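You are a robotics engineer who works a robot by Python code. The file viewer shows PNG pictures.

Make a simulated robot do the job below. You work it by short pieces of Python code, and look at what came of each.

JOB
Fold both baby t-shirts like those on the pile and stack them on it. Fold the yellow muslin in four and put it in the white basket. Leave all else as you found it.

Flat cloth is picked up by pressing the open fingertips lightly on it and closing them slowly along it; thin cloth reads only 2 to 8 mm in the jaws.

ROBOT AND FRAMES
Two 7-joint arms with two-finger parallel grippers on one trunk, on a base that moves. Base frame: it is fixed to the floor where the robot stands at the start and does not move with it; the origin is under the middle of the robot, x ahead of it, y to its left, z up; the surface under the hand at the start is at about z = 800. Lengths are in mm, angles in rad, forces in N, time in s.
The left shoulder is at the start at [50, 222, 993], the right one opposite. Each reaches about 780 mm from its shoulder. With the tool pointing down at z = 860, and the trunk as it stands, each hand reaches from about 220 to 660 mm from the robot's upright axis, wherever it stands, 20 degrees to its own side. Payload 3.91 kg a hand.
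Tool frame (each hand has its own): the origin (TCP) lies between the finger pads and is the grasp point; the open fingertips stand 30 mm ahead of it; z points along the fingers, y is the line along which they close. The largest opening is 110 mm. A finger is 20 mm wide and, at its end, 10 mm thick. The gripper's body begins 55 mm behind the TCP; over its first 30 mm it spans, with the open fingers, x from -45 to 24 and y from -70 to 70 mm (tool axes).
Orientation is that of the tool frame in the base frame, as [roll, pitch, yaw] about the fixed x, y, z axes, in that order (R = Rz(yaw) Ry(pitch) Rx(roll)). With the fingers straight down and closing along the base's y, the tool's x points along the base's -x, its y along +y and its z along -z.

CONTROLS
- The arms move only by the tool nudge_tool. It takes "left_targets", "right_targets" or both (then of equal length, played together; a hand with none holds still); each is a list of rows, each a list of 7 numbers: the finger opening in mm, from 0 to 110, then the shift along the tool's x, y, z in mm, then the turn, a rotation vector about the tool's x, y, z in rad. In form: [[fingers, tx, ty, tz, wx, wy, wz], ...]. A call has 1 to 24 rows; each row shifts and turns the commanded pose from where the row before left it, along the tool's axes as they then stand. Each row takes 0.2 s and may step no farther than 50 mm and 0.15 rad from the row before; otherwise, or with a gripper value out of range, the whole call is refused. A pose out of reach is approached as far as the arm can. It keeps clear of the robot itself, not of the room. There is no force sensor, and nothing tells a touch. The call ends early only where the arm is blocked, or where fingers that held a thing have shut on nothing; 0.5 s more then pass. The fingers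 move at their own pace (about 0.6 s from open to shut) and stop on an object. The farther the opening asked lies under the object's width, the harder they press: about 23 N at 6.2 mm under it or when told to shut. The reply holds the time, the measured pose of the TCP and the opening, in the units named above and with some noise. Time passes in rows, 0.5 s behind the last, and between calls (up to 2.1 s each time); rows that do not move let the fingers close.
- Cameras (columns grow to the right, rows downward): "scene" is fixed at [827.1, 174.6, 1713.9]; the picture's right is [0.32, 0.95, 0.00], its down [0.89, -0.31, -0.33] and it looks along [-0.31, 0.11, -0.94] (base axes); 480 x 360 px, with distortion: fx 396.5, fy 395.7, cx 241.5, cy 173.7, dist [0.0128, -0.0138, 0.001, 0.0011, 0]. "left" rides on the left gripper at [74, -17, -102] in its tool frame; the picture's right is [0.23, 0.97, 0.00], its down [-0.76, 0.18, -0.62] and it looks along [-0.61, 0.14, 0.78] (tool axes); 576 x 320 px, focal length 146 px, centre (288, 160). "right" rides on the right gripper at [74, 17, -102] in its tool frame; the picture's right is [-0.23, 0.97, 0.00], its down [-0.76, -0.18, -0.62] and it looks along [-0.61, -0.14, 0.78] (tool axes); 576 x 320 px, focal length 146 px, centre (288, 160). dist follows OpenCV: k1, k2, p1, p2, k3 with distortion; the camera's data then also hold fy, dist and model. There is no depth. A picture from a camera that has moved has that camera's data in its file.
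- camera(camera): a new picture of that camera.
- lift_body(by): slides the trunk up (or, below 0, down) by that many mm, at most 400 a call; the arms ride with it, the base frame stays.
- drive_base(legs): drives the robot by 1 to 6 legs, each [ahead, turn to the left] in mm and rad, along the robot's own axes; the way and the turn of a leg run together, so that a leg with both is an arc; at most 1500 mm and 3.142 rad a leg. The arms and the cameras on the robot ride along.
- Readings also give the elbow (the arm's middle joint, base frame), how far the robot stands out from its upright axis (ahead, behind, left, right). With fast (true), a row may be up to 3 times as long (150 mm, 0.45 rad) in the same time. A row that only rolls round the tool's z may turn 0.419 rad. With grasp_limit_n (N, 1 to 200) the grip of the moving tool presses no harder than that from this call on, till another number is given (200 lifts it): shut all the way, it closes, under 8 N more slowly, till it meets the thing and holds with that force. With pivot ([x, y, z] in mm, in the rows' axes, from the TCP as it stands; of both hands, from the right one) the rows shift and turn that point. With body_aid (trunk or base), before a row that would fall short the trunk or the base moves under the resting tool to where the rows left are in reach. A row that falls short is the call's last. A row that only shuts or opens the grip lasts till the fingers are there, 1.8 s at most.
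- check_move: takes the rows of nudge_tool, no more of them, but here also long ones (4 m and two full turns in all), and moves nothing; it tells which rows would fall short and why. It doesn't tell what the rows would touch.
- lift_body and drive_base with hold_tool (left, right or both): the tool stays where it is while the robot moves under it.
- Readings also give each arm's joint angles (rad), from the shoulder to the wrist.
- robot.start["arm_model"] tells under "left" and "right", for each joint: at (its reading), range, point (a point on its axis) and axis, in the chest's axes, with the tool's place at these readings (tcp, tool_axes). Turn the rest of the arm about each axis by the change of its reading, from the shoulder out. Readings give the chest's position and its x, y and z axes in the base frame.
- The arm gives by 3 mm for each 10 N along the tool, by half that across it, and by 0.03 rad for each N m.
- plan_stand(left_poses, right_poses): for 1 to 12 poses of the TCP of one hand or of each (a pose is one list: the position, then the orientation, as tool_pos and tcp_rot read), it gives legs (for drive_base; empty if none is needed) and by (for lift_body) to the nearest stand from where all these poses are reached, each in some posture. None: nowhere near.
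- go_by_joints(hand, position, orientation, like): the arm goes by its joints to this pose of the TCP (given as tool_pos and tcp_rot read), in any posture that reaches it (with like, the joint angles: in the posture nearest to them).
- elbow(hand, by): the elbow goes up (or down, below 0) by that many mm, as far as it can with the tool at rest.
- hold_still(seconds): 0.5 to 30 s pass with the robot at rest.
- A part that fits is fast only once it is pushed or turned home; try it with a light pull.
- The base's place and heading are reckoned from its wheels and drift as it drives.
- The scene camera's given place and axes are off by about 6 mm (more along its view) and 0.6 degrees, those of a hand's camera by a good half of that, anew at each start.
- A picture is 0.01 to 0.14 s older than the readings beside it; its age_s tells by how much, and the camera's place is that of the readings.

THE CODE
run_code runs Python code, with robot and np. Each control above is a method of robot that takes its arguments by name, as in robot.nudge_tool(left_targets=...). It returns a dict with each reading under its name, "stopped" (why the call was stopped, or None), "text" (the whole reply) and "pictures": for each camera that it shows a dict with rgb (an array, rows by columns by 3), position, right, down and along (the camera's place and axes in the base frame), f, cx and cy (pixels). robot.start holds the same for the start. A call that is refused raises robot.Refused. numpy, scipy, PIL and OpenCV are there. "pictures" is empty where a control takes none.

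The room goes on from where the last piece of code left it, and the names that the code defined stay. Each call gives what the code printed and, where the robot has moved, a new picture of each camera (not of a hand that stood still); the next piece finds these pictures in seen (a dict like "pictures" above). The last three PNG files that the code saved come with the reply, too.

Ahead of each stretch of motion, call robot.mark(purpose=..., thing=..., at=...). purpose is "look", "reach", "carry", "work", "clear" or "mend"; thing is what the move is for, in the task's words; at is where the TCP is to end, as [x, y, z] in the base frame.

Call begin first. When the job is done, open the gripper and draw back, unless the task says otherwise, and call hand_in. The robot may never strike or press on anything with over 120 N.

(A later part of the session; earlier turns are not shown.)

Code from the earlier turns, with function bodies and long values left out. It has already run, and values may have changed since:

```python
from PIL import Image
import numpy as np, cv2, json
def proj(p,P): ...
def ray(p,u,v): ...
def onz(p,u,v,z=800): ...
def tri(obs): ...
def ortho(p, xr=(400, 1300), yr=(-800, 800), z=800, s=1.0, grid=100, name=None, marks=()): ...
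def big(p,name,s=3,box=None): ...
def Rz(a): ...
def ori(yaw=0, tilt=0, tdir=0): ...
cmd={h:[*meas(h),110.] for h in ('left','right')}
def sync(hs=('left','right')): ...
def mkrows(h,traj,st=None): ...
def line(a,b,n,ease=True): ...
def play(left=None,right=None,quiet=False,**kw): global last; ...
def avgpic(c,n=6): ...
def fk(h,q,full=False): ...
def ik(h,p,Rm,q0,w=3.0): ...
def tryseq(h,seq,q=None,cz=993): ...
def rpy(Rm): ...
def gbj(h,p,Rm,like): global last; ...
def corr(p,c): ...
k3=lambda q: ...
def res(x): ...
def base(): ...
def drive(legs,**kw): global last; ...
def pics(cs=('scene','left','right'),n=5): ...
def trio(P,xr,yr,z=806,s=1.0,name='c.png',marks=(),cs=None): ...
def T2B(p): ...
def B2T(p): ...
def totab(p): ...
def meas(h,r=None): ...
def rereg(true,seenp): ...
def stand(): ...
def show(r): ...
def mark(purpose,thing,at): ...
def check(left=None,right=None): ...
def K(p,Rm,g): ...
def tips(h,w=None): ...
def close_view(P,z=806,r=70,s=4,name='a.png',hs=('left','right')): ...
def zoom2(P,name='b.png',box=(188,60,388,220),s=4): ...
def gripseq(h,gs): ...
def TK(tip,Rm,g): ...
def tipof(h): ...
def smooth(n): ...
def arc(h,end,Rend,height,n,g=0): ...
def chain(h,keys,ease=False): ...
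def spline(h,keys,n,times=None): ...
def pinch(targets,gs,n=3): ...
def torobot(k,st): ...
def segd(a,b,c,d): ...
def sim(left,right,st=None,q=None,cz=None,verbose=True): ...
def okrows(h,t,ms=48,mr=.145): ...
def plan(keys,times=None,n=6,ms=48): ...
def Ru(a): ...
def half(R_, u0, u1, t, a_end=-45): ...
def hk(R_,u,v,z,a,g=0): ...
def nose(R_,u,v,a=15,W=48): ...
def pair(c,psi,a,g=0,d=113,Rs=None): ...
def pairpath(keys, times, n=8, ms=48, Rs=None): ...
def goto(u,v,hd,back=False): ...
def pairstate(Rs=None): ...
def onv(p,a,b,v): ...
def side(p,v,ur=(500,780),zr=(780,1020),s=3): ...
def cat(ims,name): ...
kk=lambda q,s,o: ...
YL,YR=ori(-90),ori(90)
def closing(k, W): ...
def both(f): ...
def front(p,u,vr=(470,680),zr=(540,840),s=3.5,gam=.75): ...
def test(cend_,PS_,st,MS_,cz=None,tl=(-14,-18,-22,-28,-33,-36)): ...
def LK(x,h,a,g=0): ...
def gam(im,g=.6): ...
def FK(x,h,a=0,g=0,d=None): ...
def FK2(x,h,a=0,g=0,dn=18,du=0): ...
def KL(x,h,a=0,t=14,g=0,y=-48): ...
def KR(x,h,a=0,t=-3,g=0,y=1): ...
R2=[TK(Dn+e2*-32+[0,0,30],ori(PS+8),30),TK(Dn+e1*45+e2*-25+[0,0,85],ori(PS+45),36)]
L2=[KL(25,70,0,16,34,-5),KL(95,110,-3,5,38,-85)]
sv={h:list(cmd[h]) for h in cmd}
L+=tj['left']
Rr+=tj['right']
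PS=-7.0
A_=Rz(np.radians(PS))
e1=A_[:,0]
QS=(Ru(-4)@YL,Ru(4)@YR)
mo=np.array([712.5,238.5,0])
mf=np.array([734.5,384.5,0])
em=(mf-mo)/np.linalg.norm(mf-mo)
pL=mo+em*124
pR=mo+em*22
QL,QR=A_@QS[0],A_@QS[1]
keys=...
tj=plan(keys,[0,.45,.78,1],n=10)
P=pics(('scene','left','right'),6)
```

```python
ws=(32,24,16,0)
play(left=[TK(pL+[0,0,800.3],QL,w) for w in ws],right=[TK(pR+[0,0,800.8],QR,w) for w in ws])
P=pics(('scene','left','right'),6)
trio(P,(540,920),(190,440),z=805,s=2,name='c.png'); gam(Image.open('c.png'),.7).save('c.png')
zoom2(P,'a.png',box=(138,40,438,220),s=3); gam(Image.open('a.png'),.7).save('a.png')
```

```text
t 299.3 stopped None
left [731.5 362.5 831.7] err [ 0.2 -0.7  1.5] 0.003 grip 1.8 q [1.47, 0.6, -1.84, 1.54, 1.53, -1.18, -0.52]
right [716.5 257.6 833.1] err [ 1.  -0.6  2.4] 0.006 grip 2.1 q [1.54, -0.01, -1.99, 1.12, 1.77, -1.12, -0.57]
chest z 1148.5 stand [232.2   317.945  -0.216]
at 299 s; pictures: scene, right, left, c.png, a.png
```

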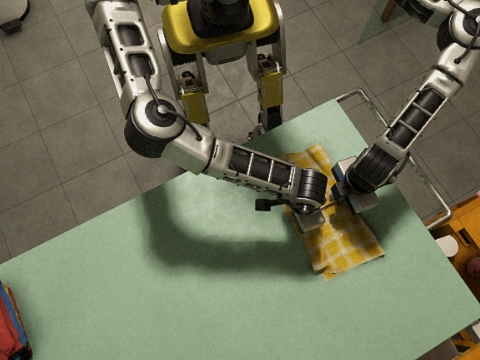

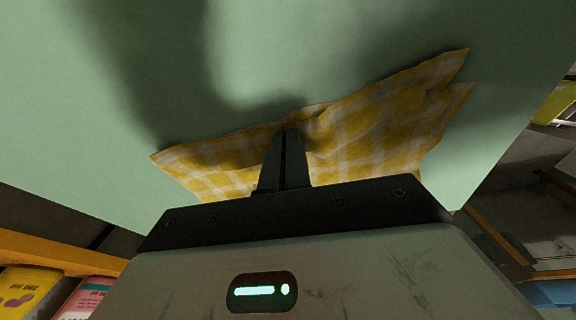

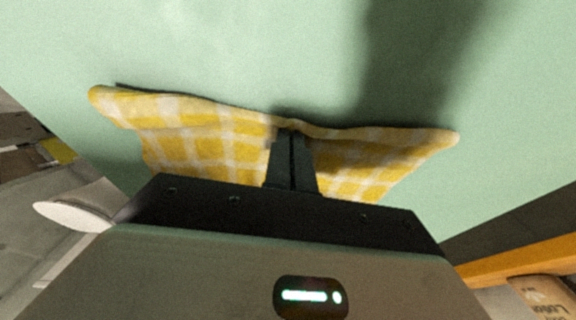

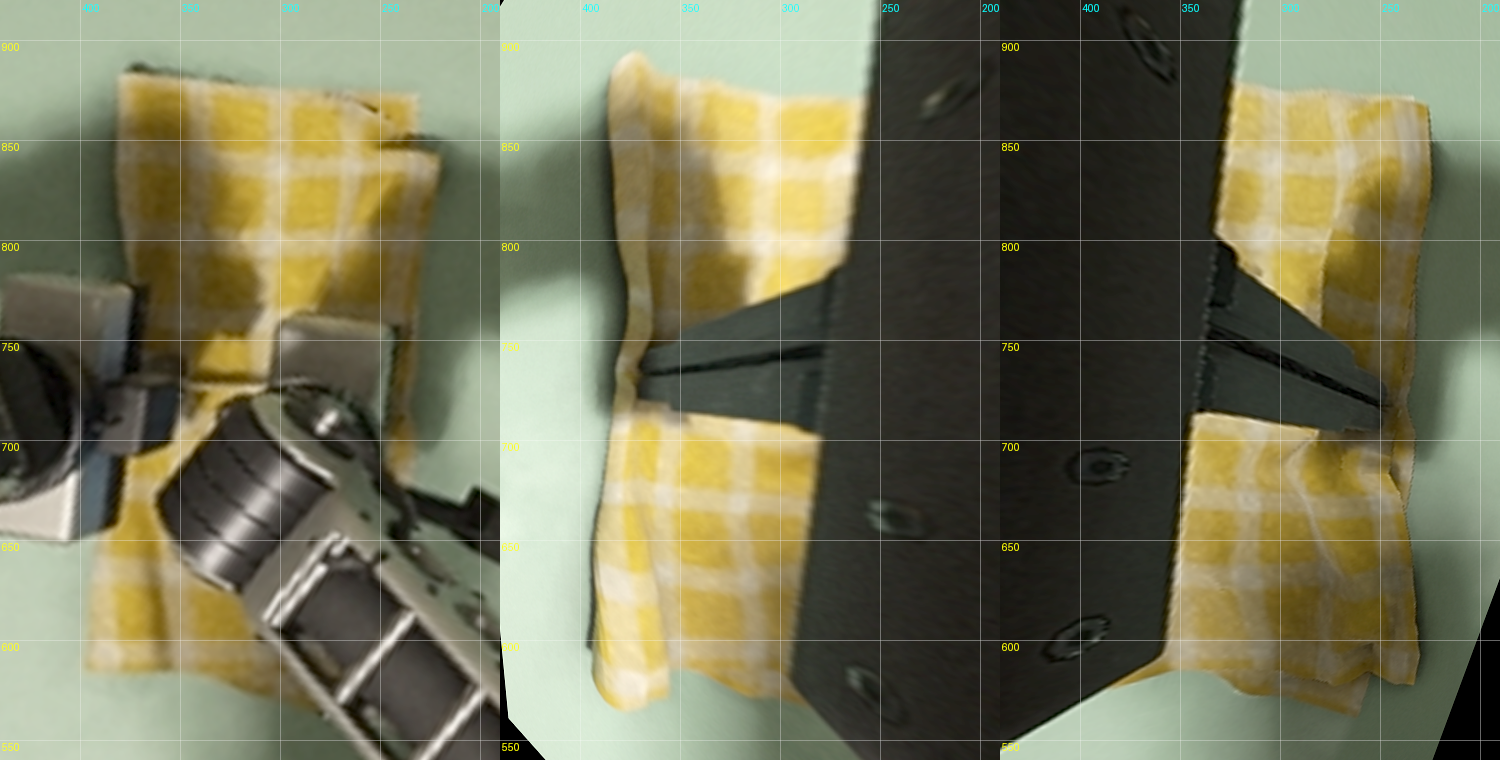

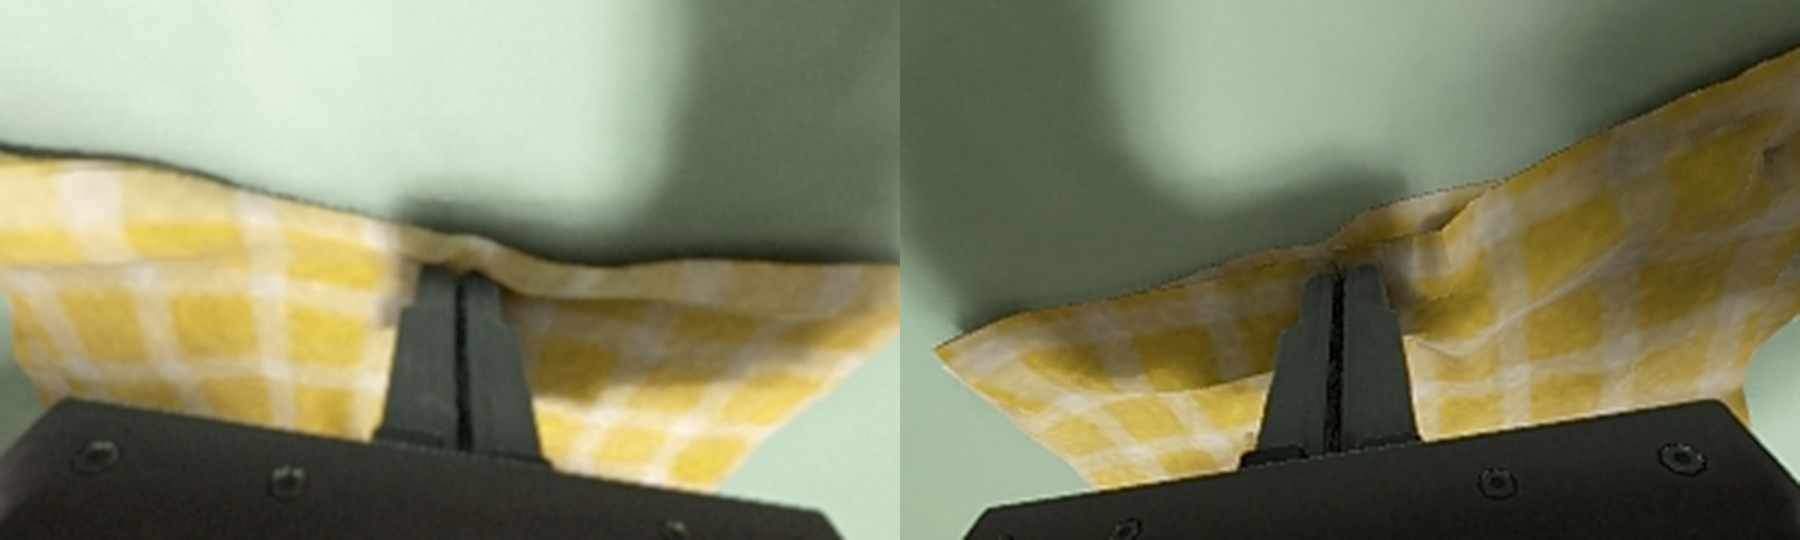

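```python
mark('work','yellow muslin',pL+[0,0,1010])
tj=plan({'left':[TK(pL+[0,0,870],QL,0)],'right':[TK(pR+[0,0,870],QR,0)]},[0,1],n=6)
play(**tj)
P=pics(('scene','left','right'),6)
big(P['scene'],'c.png',6,(250,120,400,290)); gam(Image.open('c.png'),.7).save('c.png')
zoom2(P,'a.png',box=(138,40,438,220),s=3); gam(Image.open('a.png'),.7).save('a.png')
```

```text
t 301.0 stopped None
left [732.3 362.5 900.4] err [ 1.  -0.7  0.5] 0.003 grip 1.8 q [1.59, 0.64, -1.79, 1.61, 1.62, -1.3, -0.52]
right [716.8 257.5 901.7] err [ 1.3 -0.6  1.8] 0.006 grip 2.1 q [1.68, 0.03, -1.94, 1.2, 1.84, -1.21, -0.55]
chest z 1147.4 stand [232.2   317.945  -0.216]
at 301 s; pictures: scene, right, left, c.png, a.png
```

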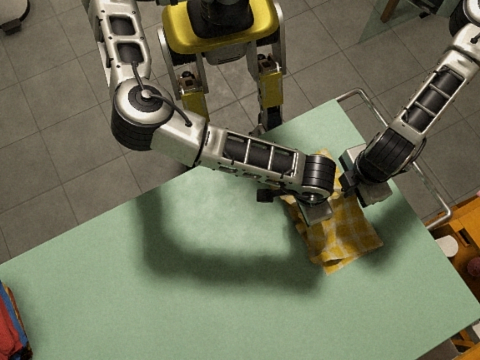

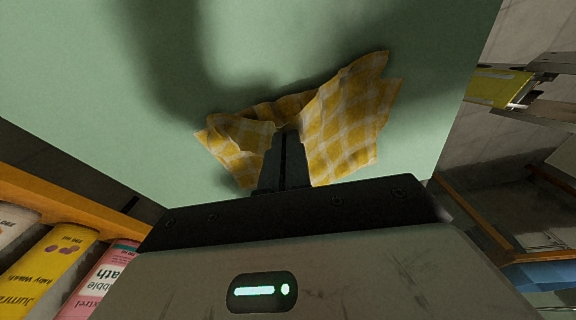

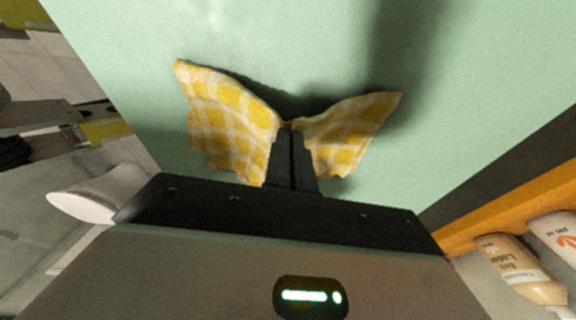

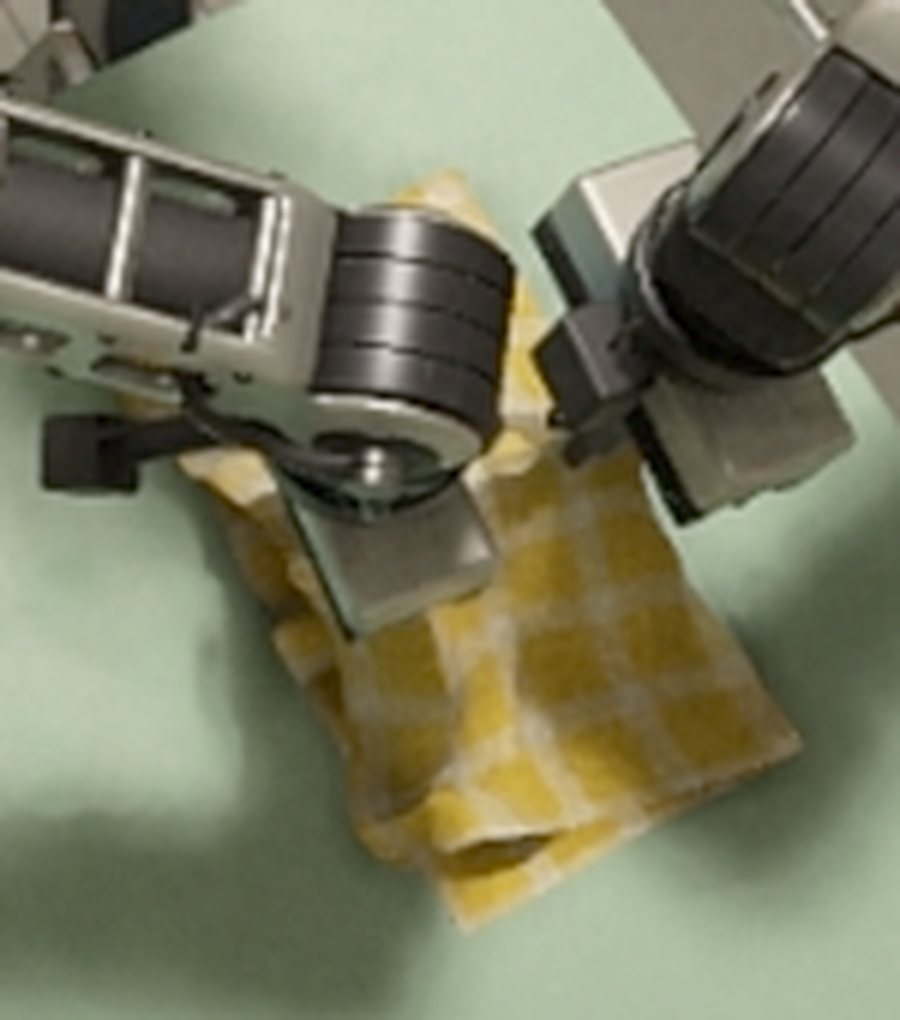

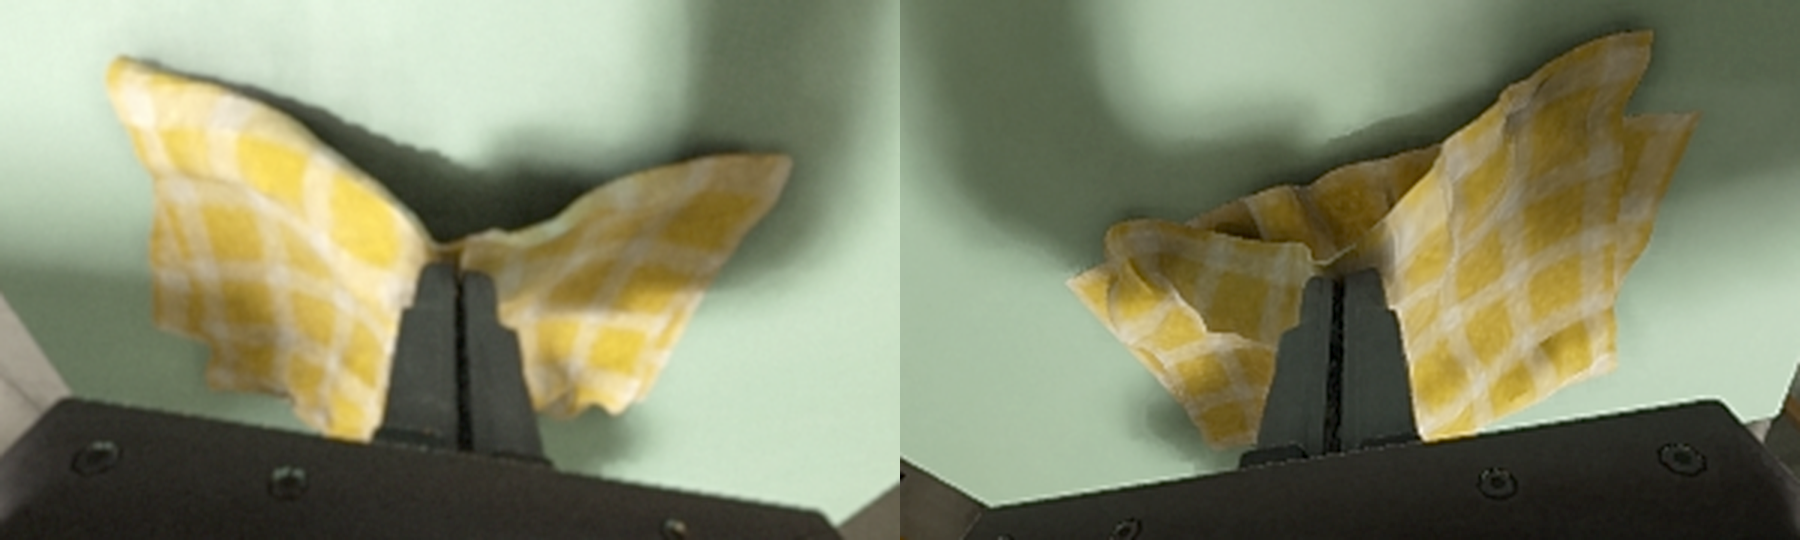

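```python
P=pics(('scene','left','right'),8)
a=gam(ortho(P['right'],xr=(560,900),yr=(190,330),z=804,s=3,grid=20),.6)
b=gam(ortho(P['scene'],xr=(560,900),yr=(190,420),z=804,s=3,grid=20),.6)
c=gam(ortho(P['left'],xr=(560,900),yr=(250,420),z=804,s=3,grid=20),.6)
cat([c,b,a],'a.png'); print(pR, P['right']['position'])
big(P['right'],'b.png',7,(190,40,410,170)); gam(Image.open('b.png'),.6).save('b.png')
```

```text
[715.77806163 260.25440902   0.        ] [689.04101749 181.3395129  995.81540526]
at 301 s; pictures: a.png, b.png
```

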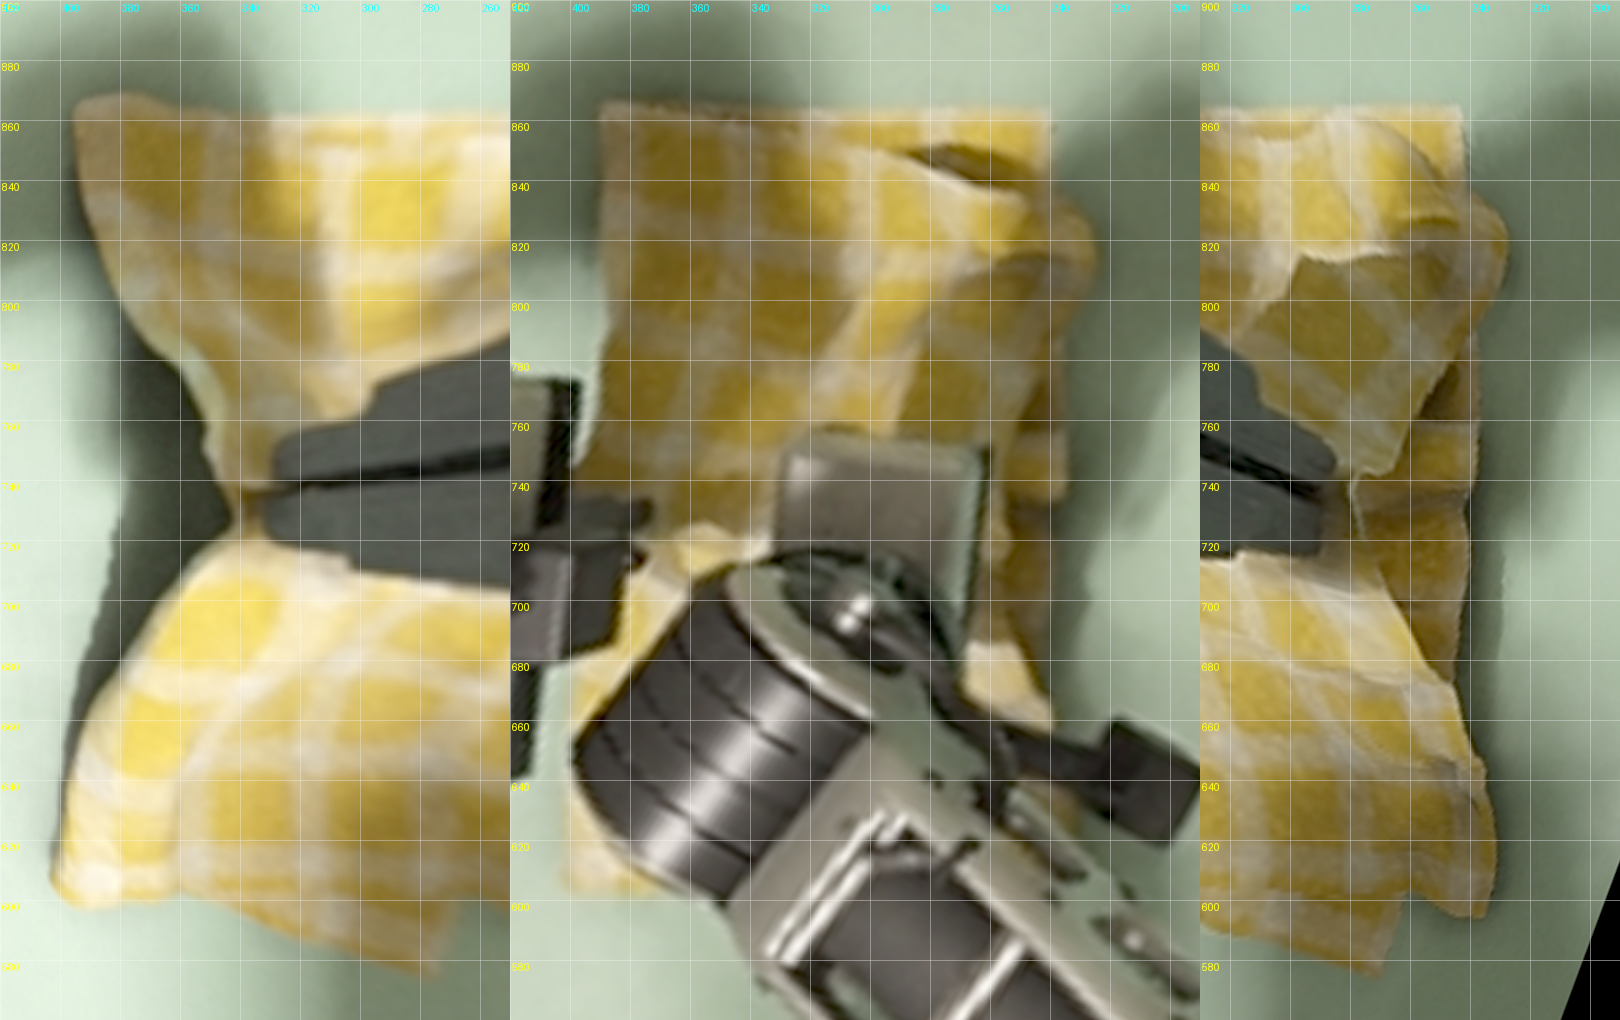

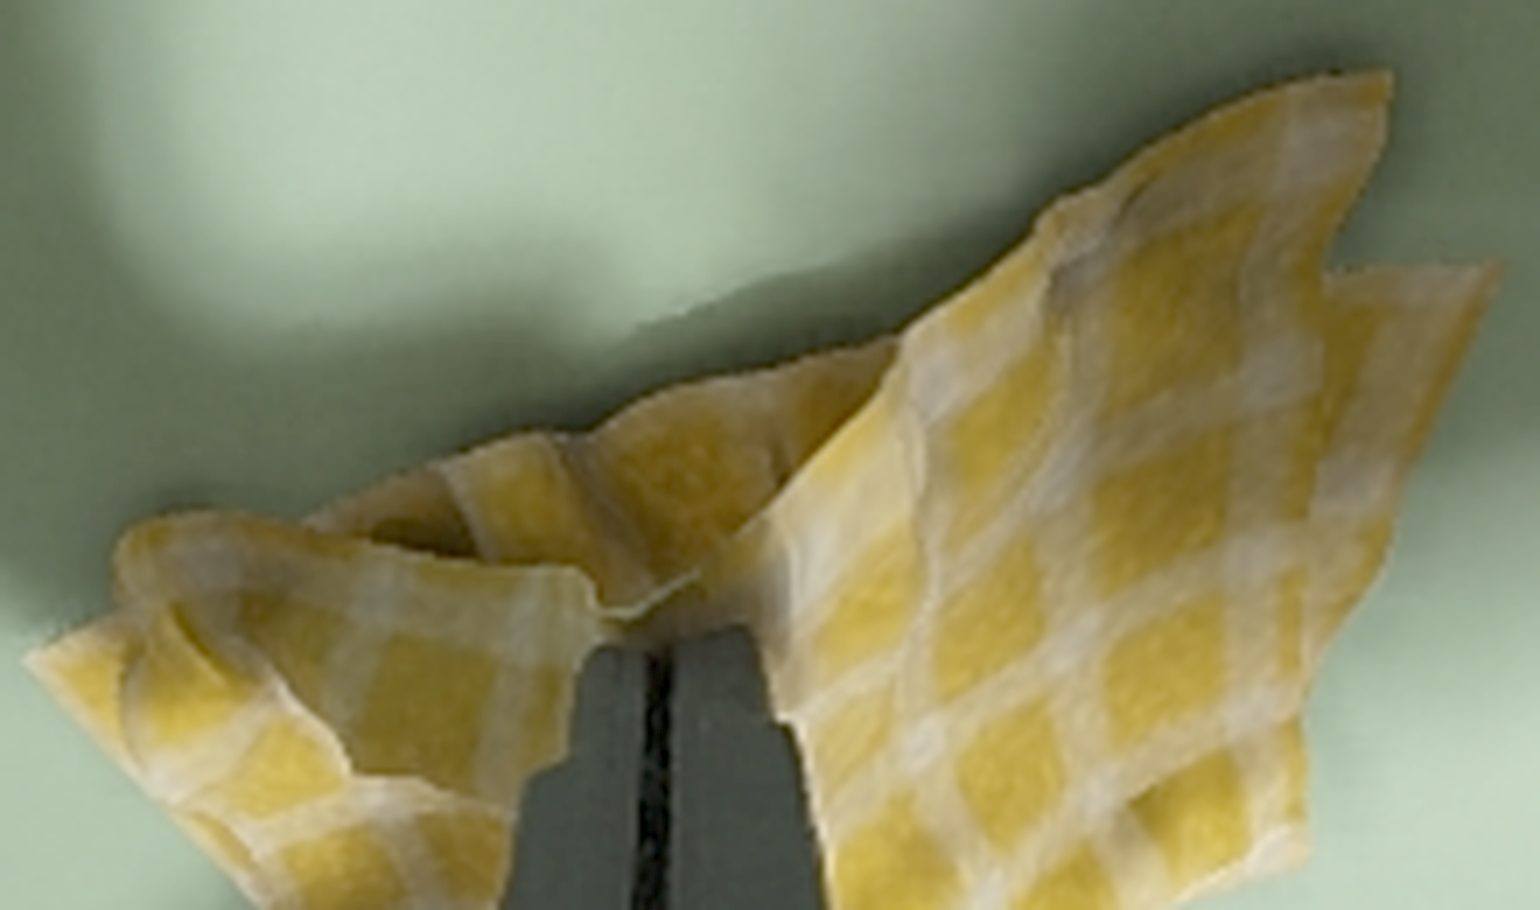

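```python
mark('mend','yellow muslin',(720,246,860))
QR2=A_@Ru(9)@YR; QR3=A_@Ru(3)@YR
pR2=np.array([721,270,0.]); pR3=np.array([720,247,0.])
L=chain('left',[(TK(pL+[0,0,808],QL,0),5),(TK(pL+[0,0,808],QL,0),5)],ease=True)
Rr=chain('right',[(TK(pR2+[0,0,808],QR2,0),5),(TK(pR2+[0,0,809],QR2,28),1),(TK(pR2+[0,0,818],QR2,44),1),(TK(pR2+[0,-6,836],A_@Ru(7)@YR,44),1),(TK(pR3+[0,0,834],QR3,44),2)],ease=True)
if check(L,Rr): play(left=L,right=Rr)
P=pics(('scene','left','right'),8)
a=gam(ortho(P['right'],xr=(560,900),yr=(190,330),z=804,s=3,grid=20),.6)
b=gam(ortho(P['scene'],xr=(560,900),yr=(190,420),z=804,s=3,grid=20),.6)
c=gam(ortho(P['left'],xr=(560,900),yr=(250,420),z=804,s=3,grid=20),.6)
cat([c,b,a],'a.png'); print(P['right']['position'])
big(P['right'],'b.png',5,(150,30,470,190)); gam(Image.open('b.png'),.6).save('b.png')
```

```text
check: every row is in reach
t 303.5 stopped None
left [732.2 362.4 838.4] err [ 0.9 -0.8  0.5] 0.004 grip 1.8 q [1.49, 0.6, -1.85, 1.55, 1.55, -1.18, -0.52]
right [721.2 244.1 865.8] err [ 1.4 -1.3  1.8] 0.009 grip 43.8 q [1.61, 0.03, -1.98, 1.16, 1.8, -1.17, -0.58]
chest z 1146.9 stand [232.2   317.945  -0.216]
[693.36135571 169.50104266 961.18469964]
at 303 s; pictures: scene, right, left, a.png, b.png
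```

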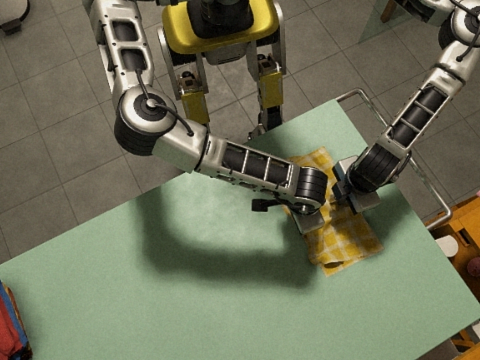

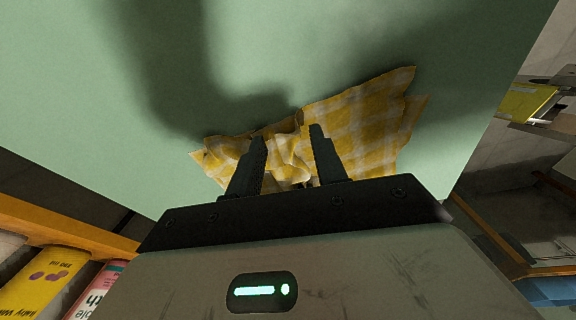

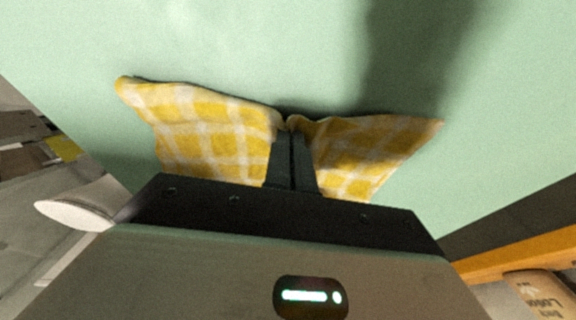

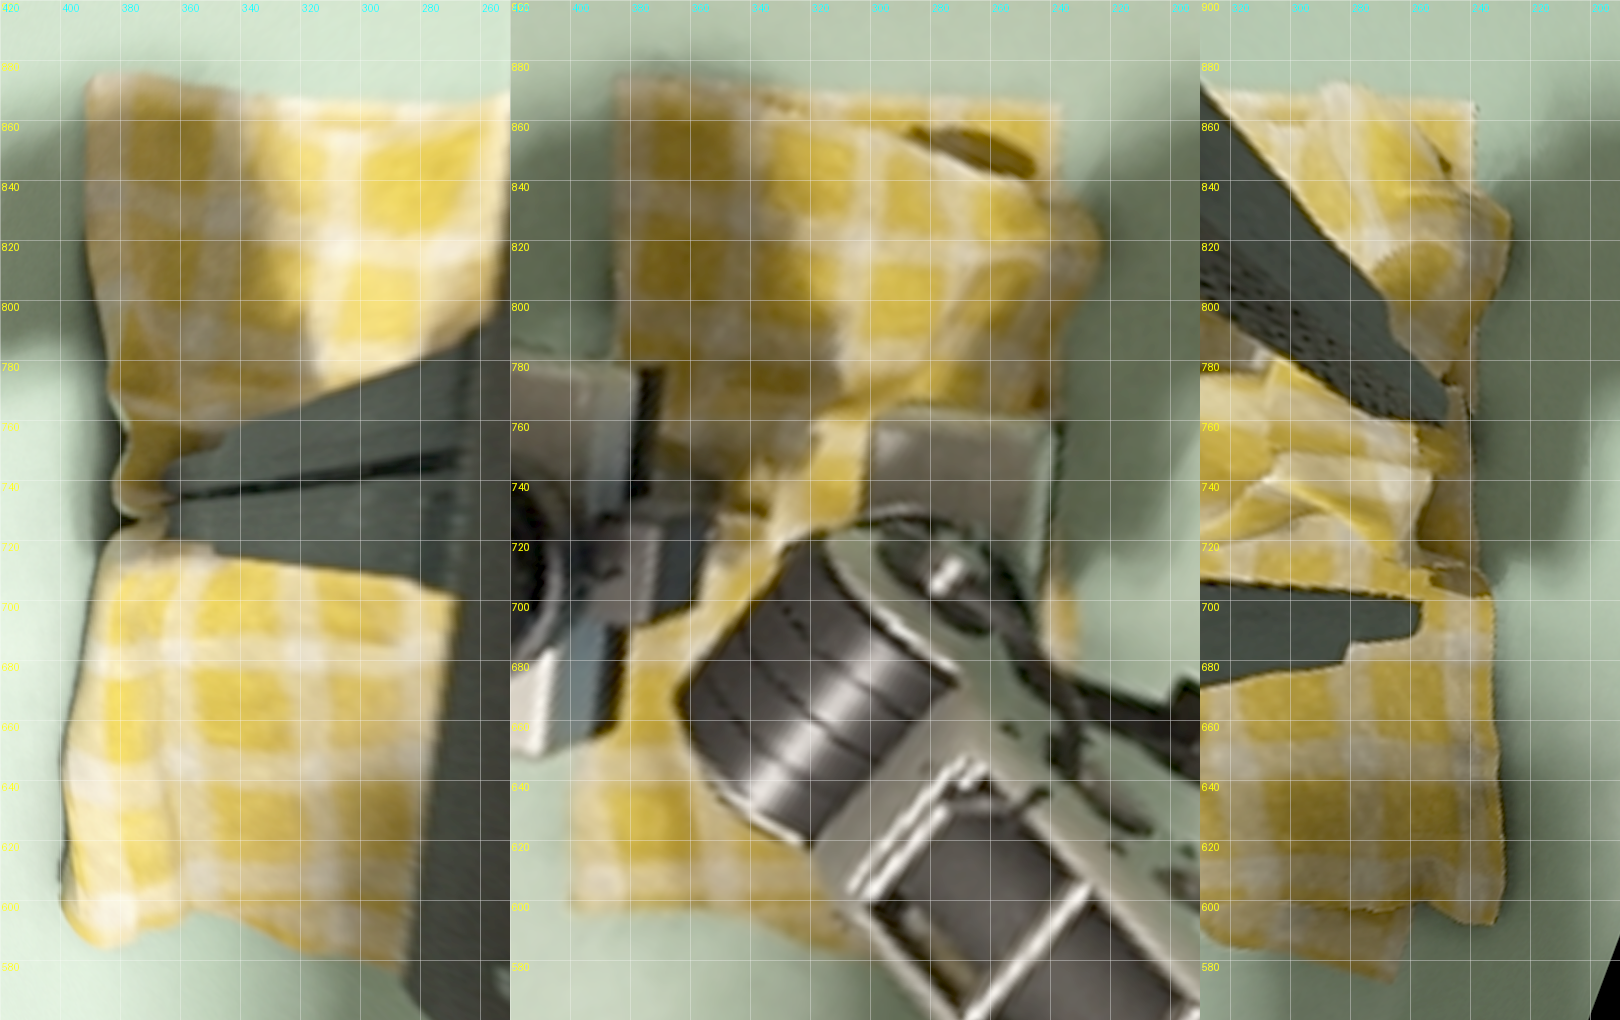

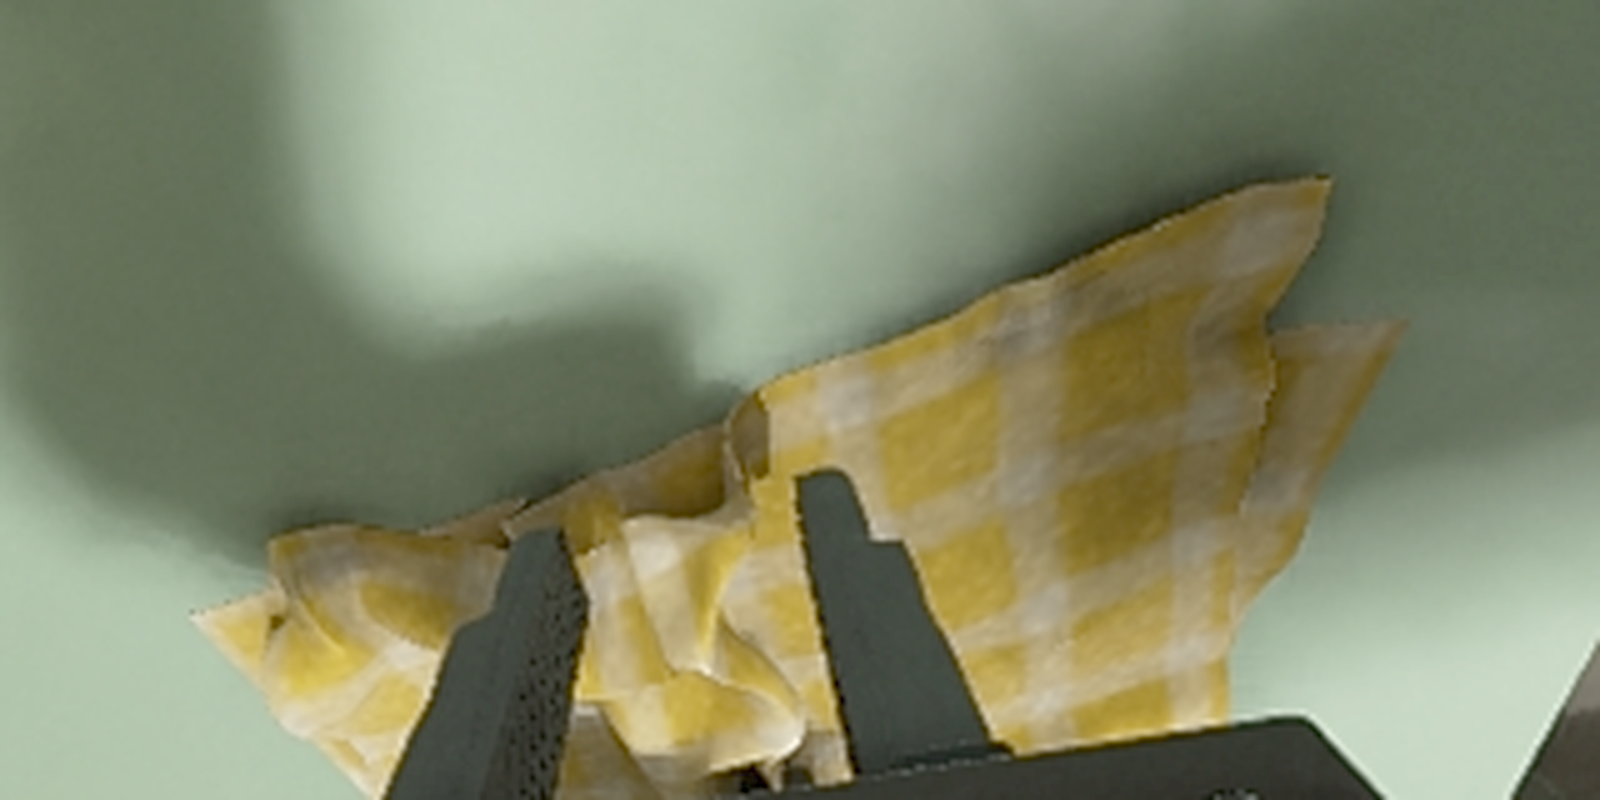

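```python
QR4=A_@Ru(1.5)@YR; pR4=np.array([719,245,0.])
Rr=line(cmd['right'],TK(pR4+[0,0,799],QR4,44),4)
if check(None,Rr): play(right=Rr)
P=pics(('right',),8)
a=gam(ortho(P['right'],xr=(650,800),yr=(210,300),z=803,s=6,grid=10,marks=tips('right')),.6); a.save('a.png')
big(P['right'],'b.png',8,(200,80,380,180)); gam(Image.open('b.png'),.6).save('b.png')
```

```text
check: every row is in reach
t 304.7 stopped None
left [732.1 362.5 838.4] err [ 0.8 -0.7  0.5] 0.004 grip 1.8 q [1.49, 0.6, -1.85, 1.55, 1.54, -1.18, -0.52]
right [720.4 243.4 832.1] err [ 1.5 -0.8  3.1] 0.007 grip 43.8 q [1.56, -0.01, -2.04, 1.1, 1.79, -1.13, -0.59]
chest z 1147.4 stand [232.2   317.945  -0.216]
at 305 s; pictures: scene, right, a.png, b.png
```

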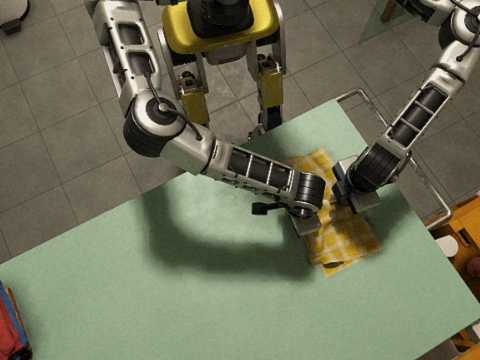

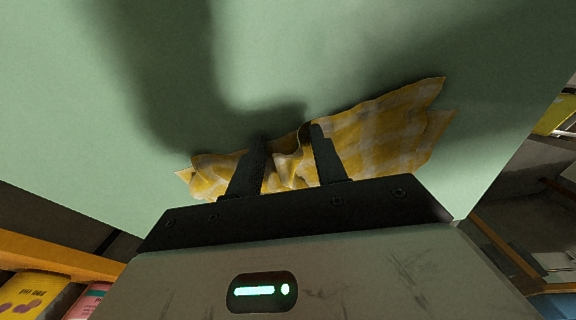

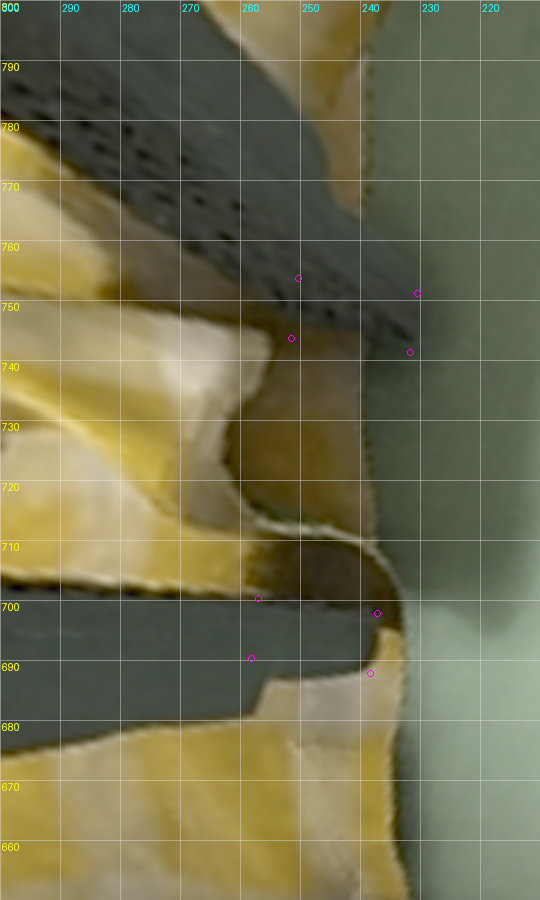

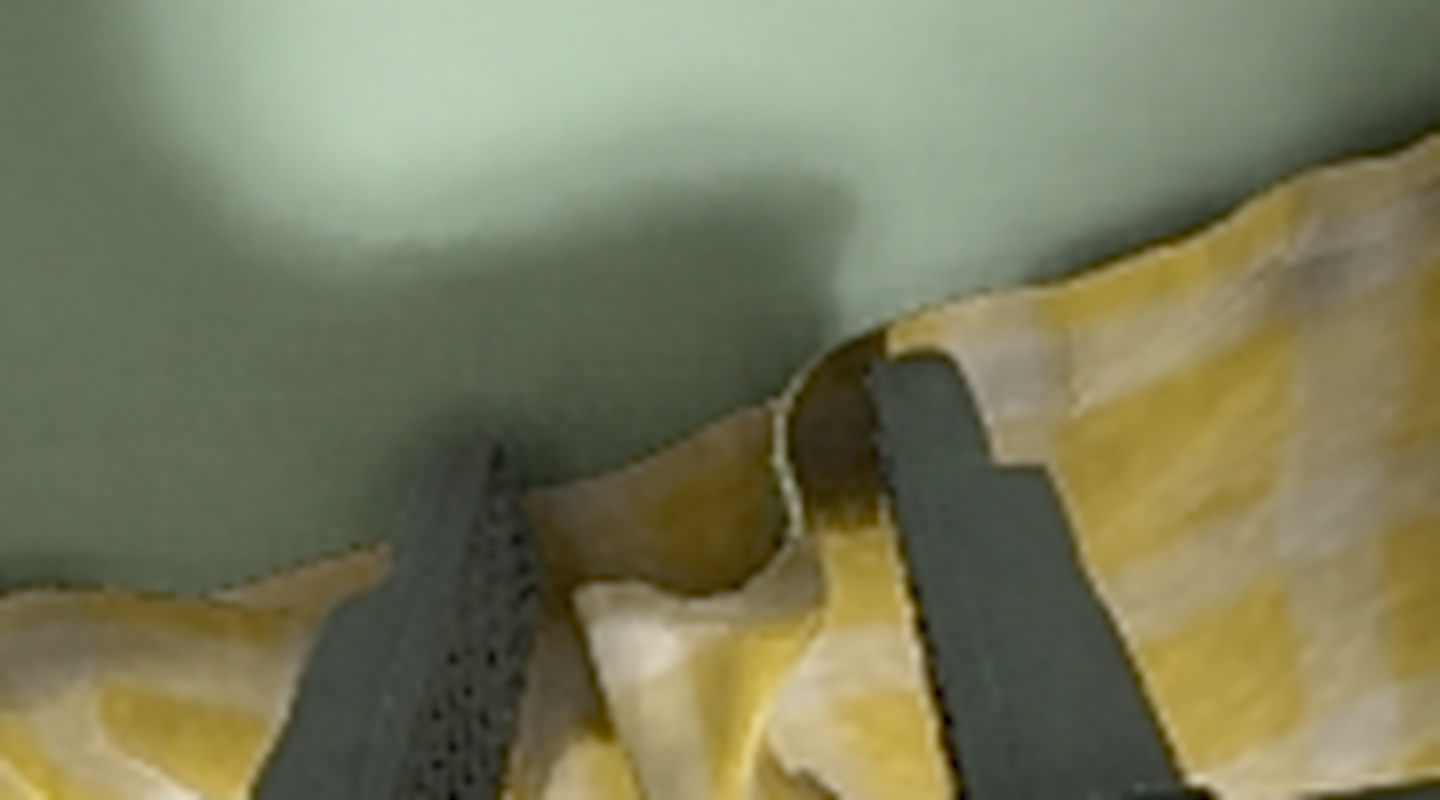

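```python
ws=(37,30,23,16,9,0); sh=(2.5,5,7.5,10,12,13)
play(right=[TK(pR4-e1*s+[0,0,799],QR4,w) for w,s in zip(ws,sh)])
pR5=pR4-e1*13
P=pics(('right',),6); big(P['right'],'b.png',8,(200,80,380,180)); gam(Image.open('b.png'),.6).save('b.png')
mark('work','yellow muslin',pL+[0,0,900])
tj=plan({'left':[TK(pL+[-3,0,870],QL,0)],'right':[TK(pR5+[7,0,868],QR4,0)]},[0,1],n=6)
if check(tj['left'],tj['right']): play(**tj)
P=pics(('scene','left','right'),6)
big(P['scene'],'c.png',6,(250,120,400,290)); gam(Image.open('c.png'),.7).save('c.png')
zoom2(P,'a.png',box=(138,40,438,220),s=3); gam(Image.open('a.png'),.7).save('a.png')
```

```text
t 306.1 stopped None
left [732.1 362.4 838.4] err [ 0.8 -0.8  0.5] 0.004 grip 1.8 q [1.49, 0.6, -1.85, 1.55, 1.54, -1.18, -0.52]
right [708.5 244.9 831.9] err [ 2.5 -0.9  2.9] 0.004 grip 1.8 q [1.57, 0.0, -2.04, 1.17, 1.78, -1.12, -0.55]
chest z 1147.3 stand [232.2   317.945  -0.216]
check: every row is in reach
t 307.7 stopped None
left [728.6 362.3 900.9] err [ 0.4 -0.9  1. ] 0.003 grip 1.8 q [1.59, 0.64, -1.79, 1.63, 1.61, -1.3, -0.5]
right [714.2 245.2 900.1] err [ 1.2 -0.6  2.1] 0.004 grip 1.8 q [1.69, 0.03, -1.97, 1.21, 1.84, -1.23, -0.55]
chest z 1147.8 stand [232.2   317.945  -0.216]
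at 308 s; pictures: scene, right, left, b.png, c.png, a.png
```

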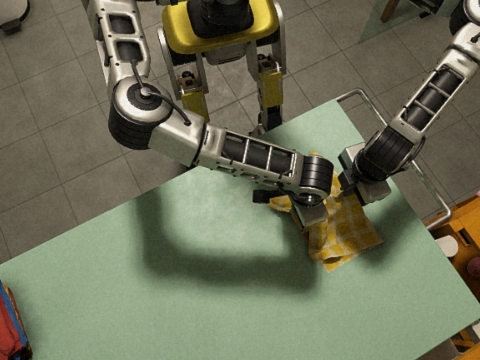

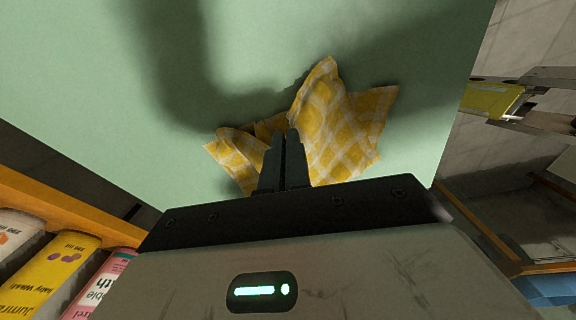

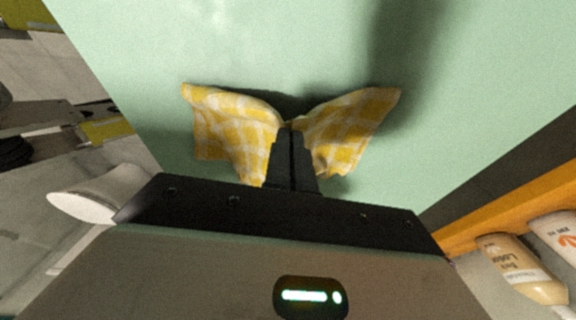

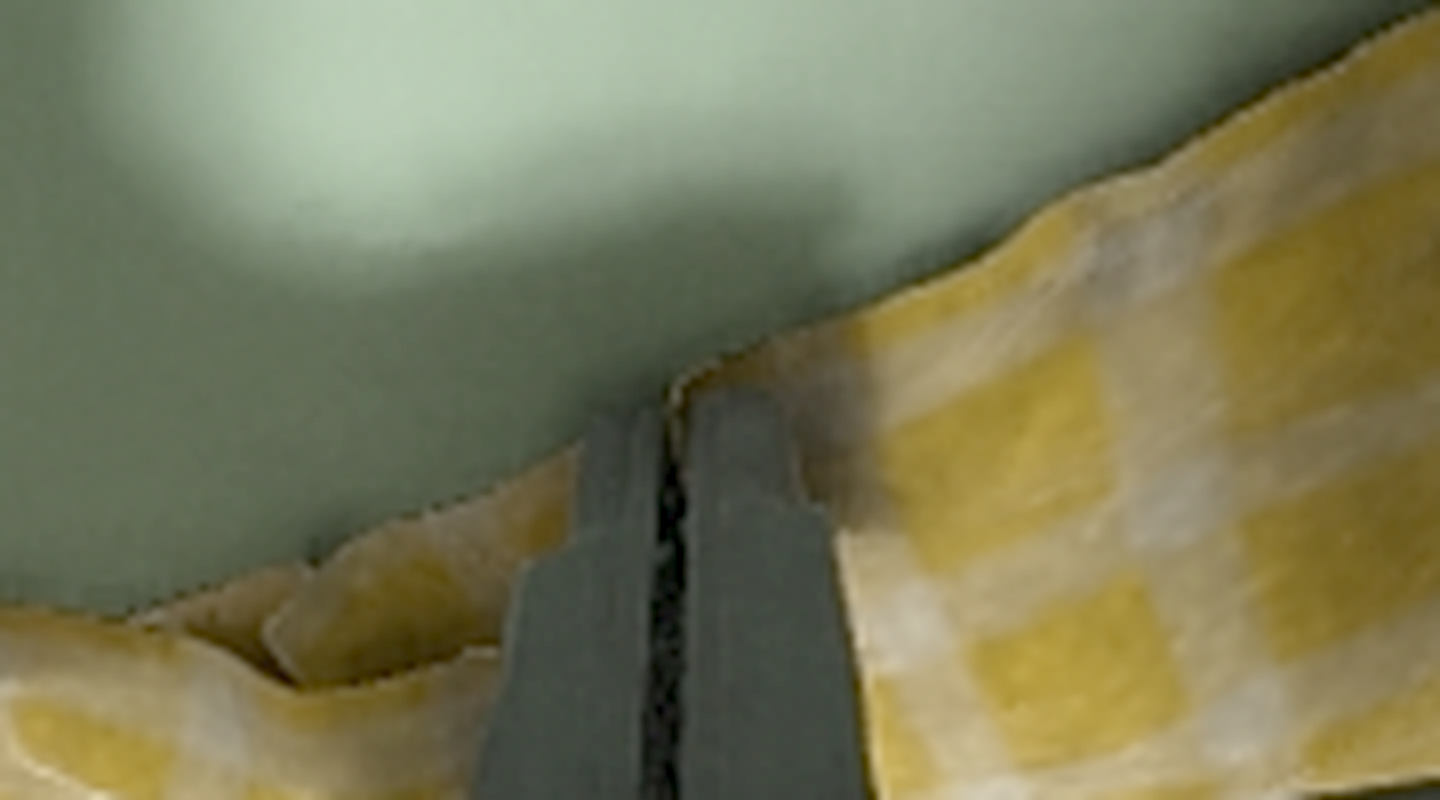

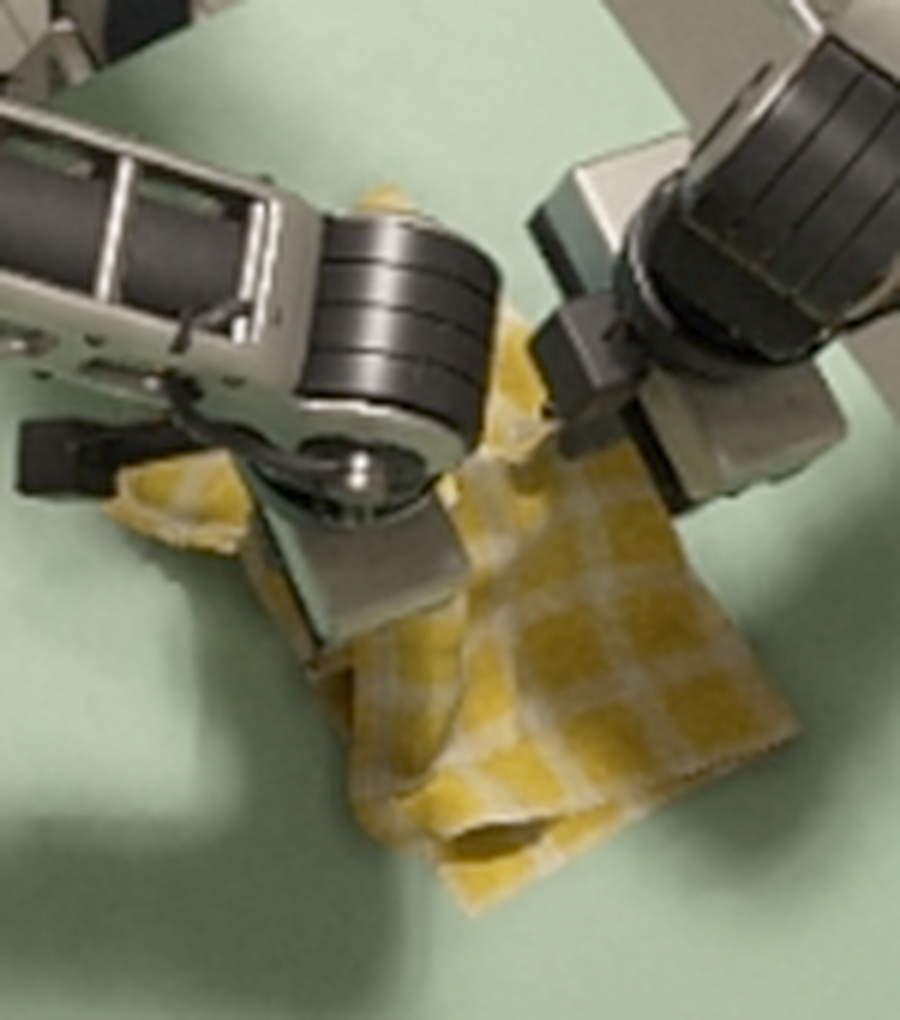

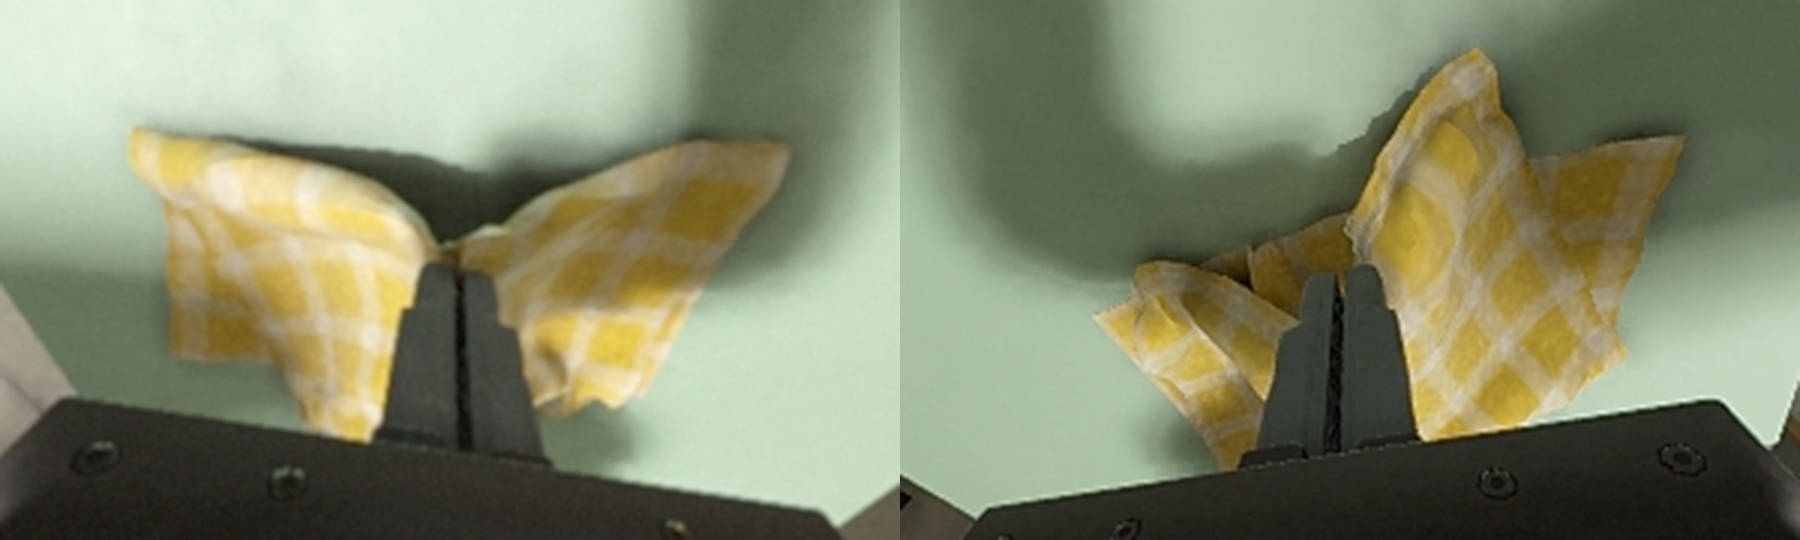

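```python
P=pics(('scene','left','right'),10)
a=gam(ortho(P['right'],xr=(560,900),yr=(170,330),z=803,s=3,grid=20),.6)
b=gam(ortho(P['scene'],xr=(560,900),yr=(170,420),z=803,s=3,grid=20),.6)
c=gam(ortho(P['left'],xr=(560,900),yr=(270,420),z=803,s=3,grid=20),.6)
cat([c,b,a],'a.png'); print(P['right']['position'],P['left']['position'])
big(P['right'],'b.png',7,(190,40,410,190)); gam(Image.open('b.png'),.6).save('b.png')
```

```text
[687.49962728 173.18679161 997.63596403] [722.53818209 441.02038965 992.56105107]
at 308 s; pictures: a.png, b.png
```

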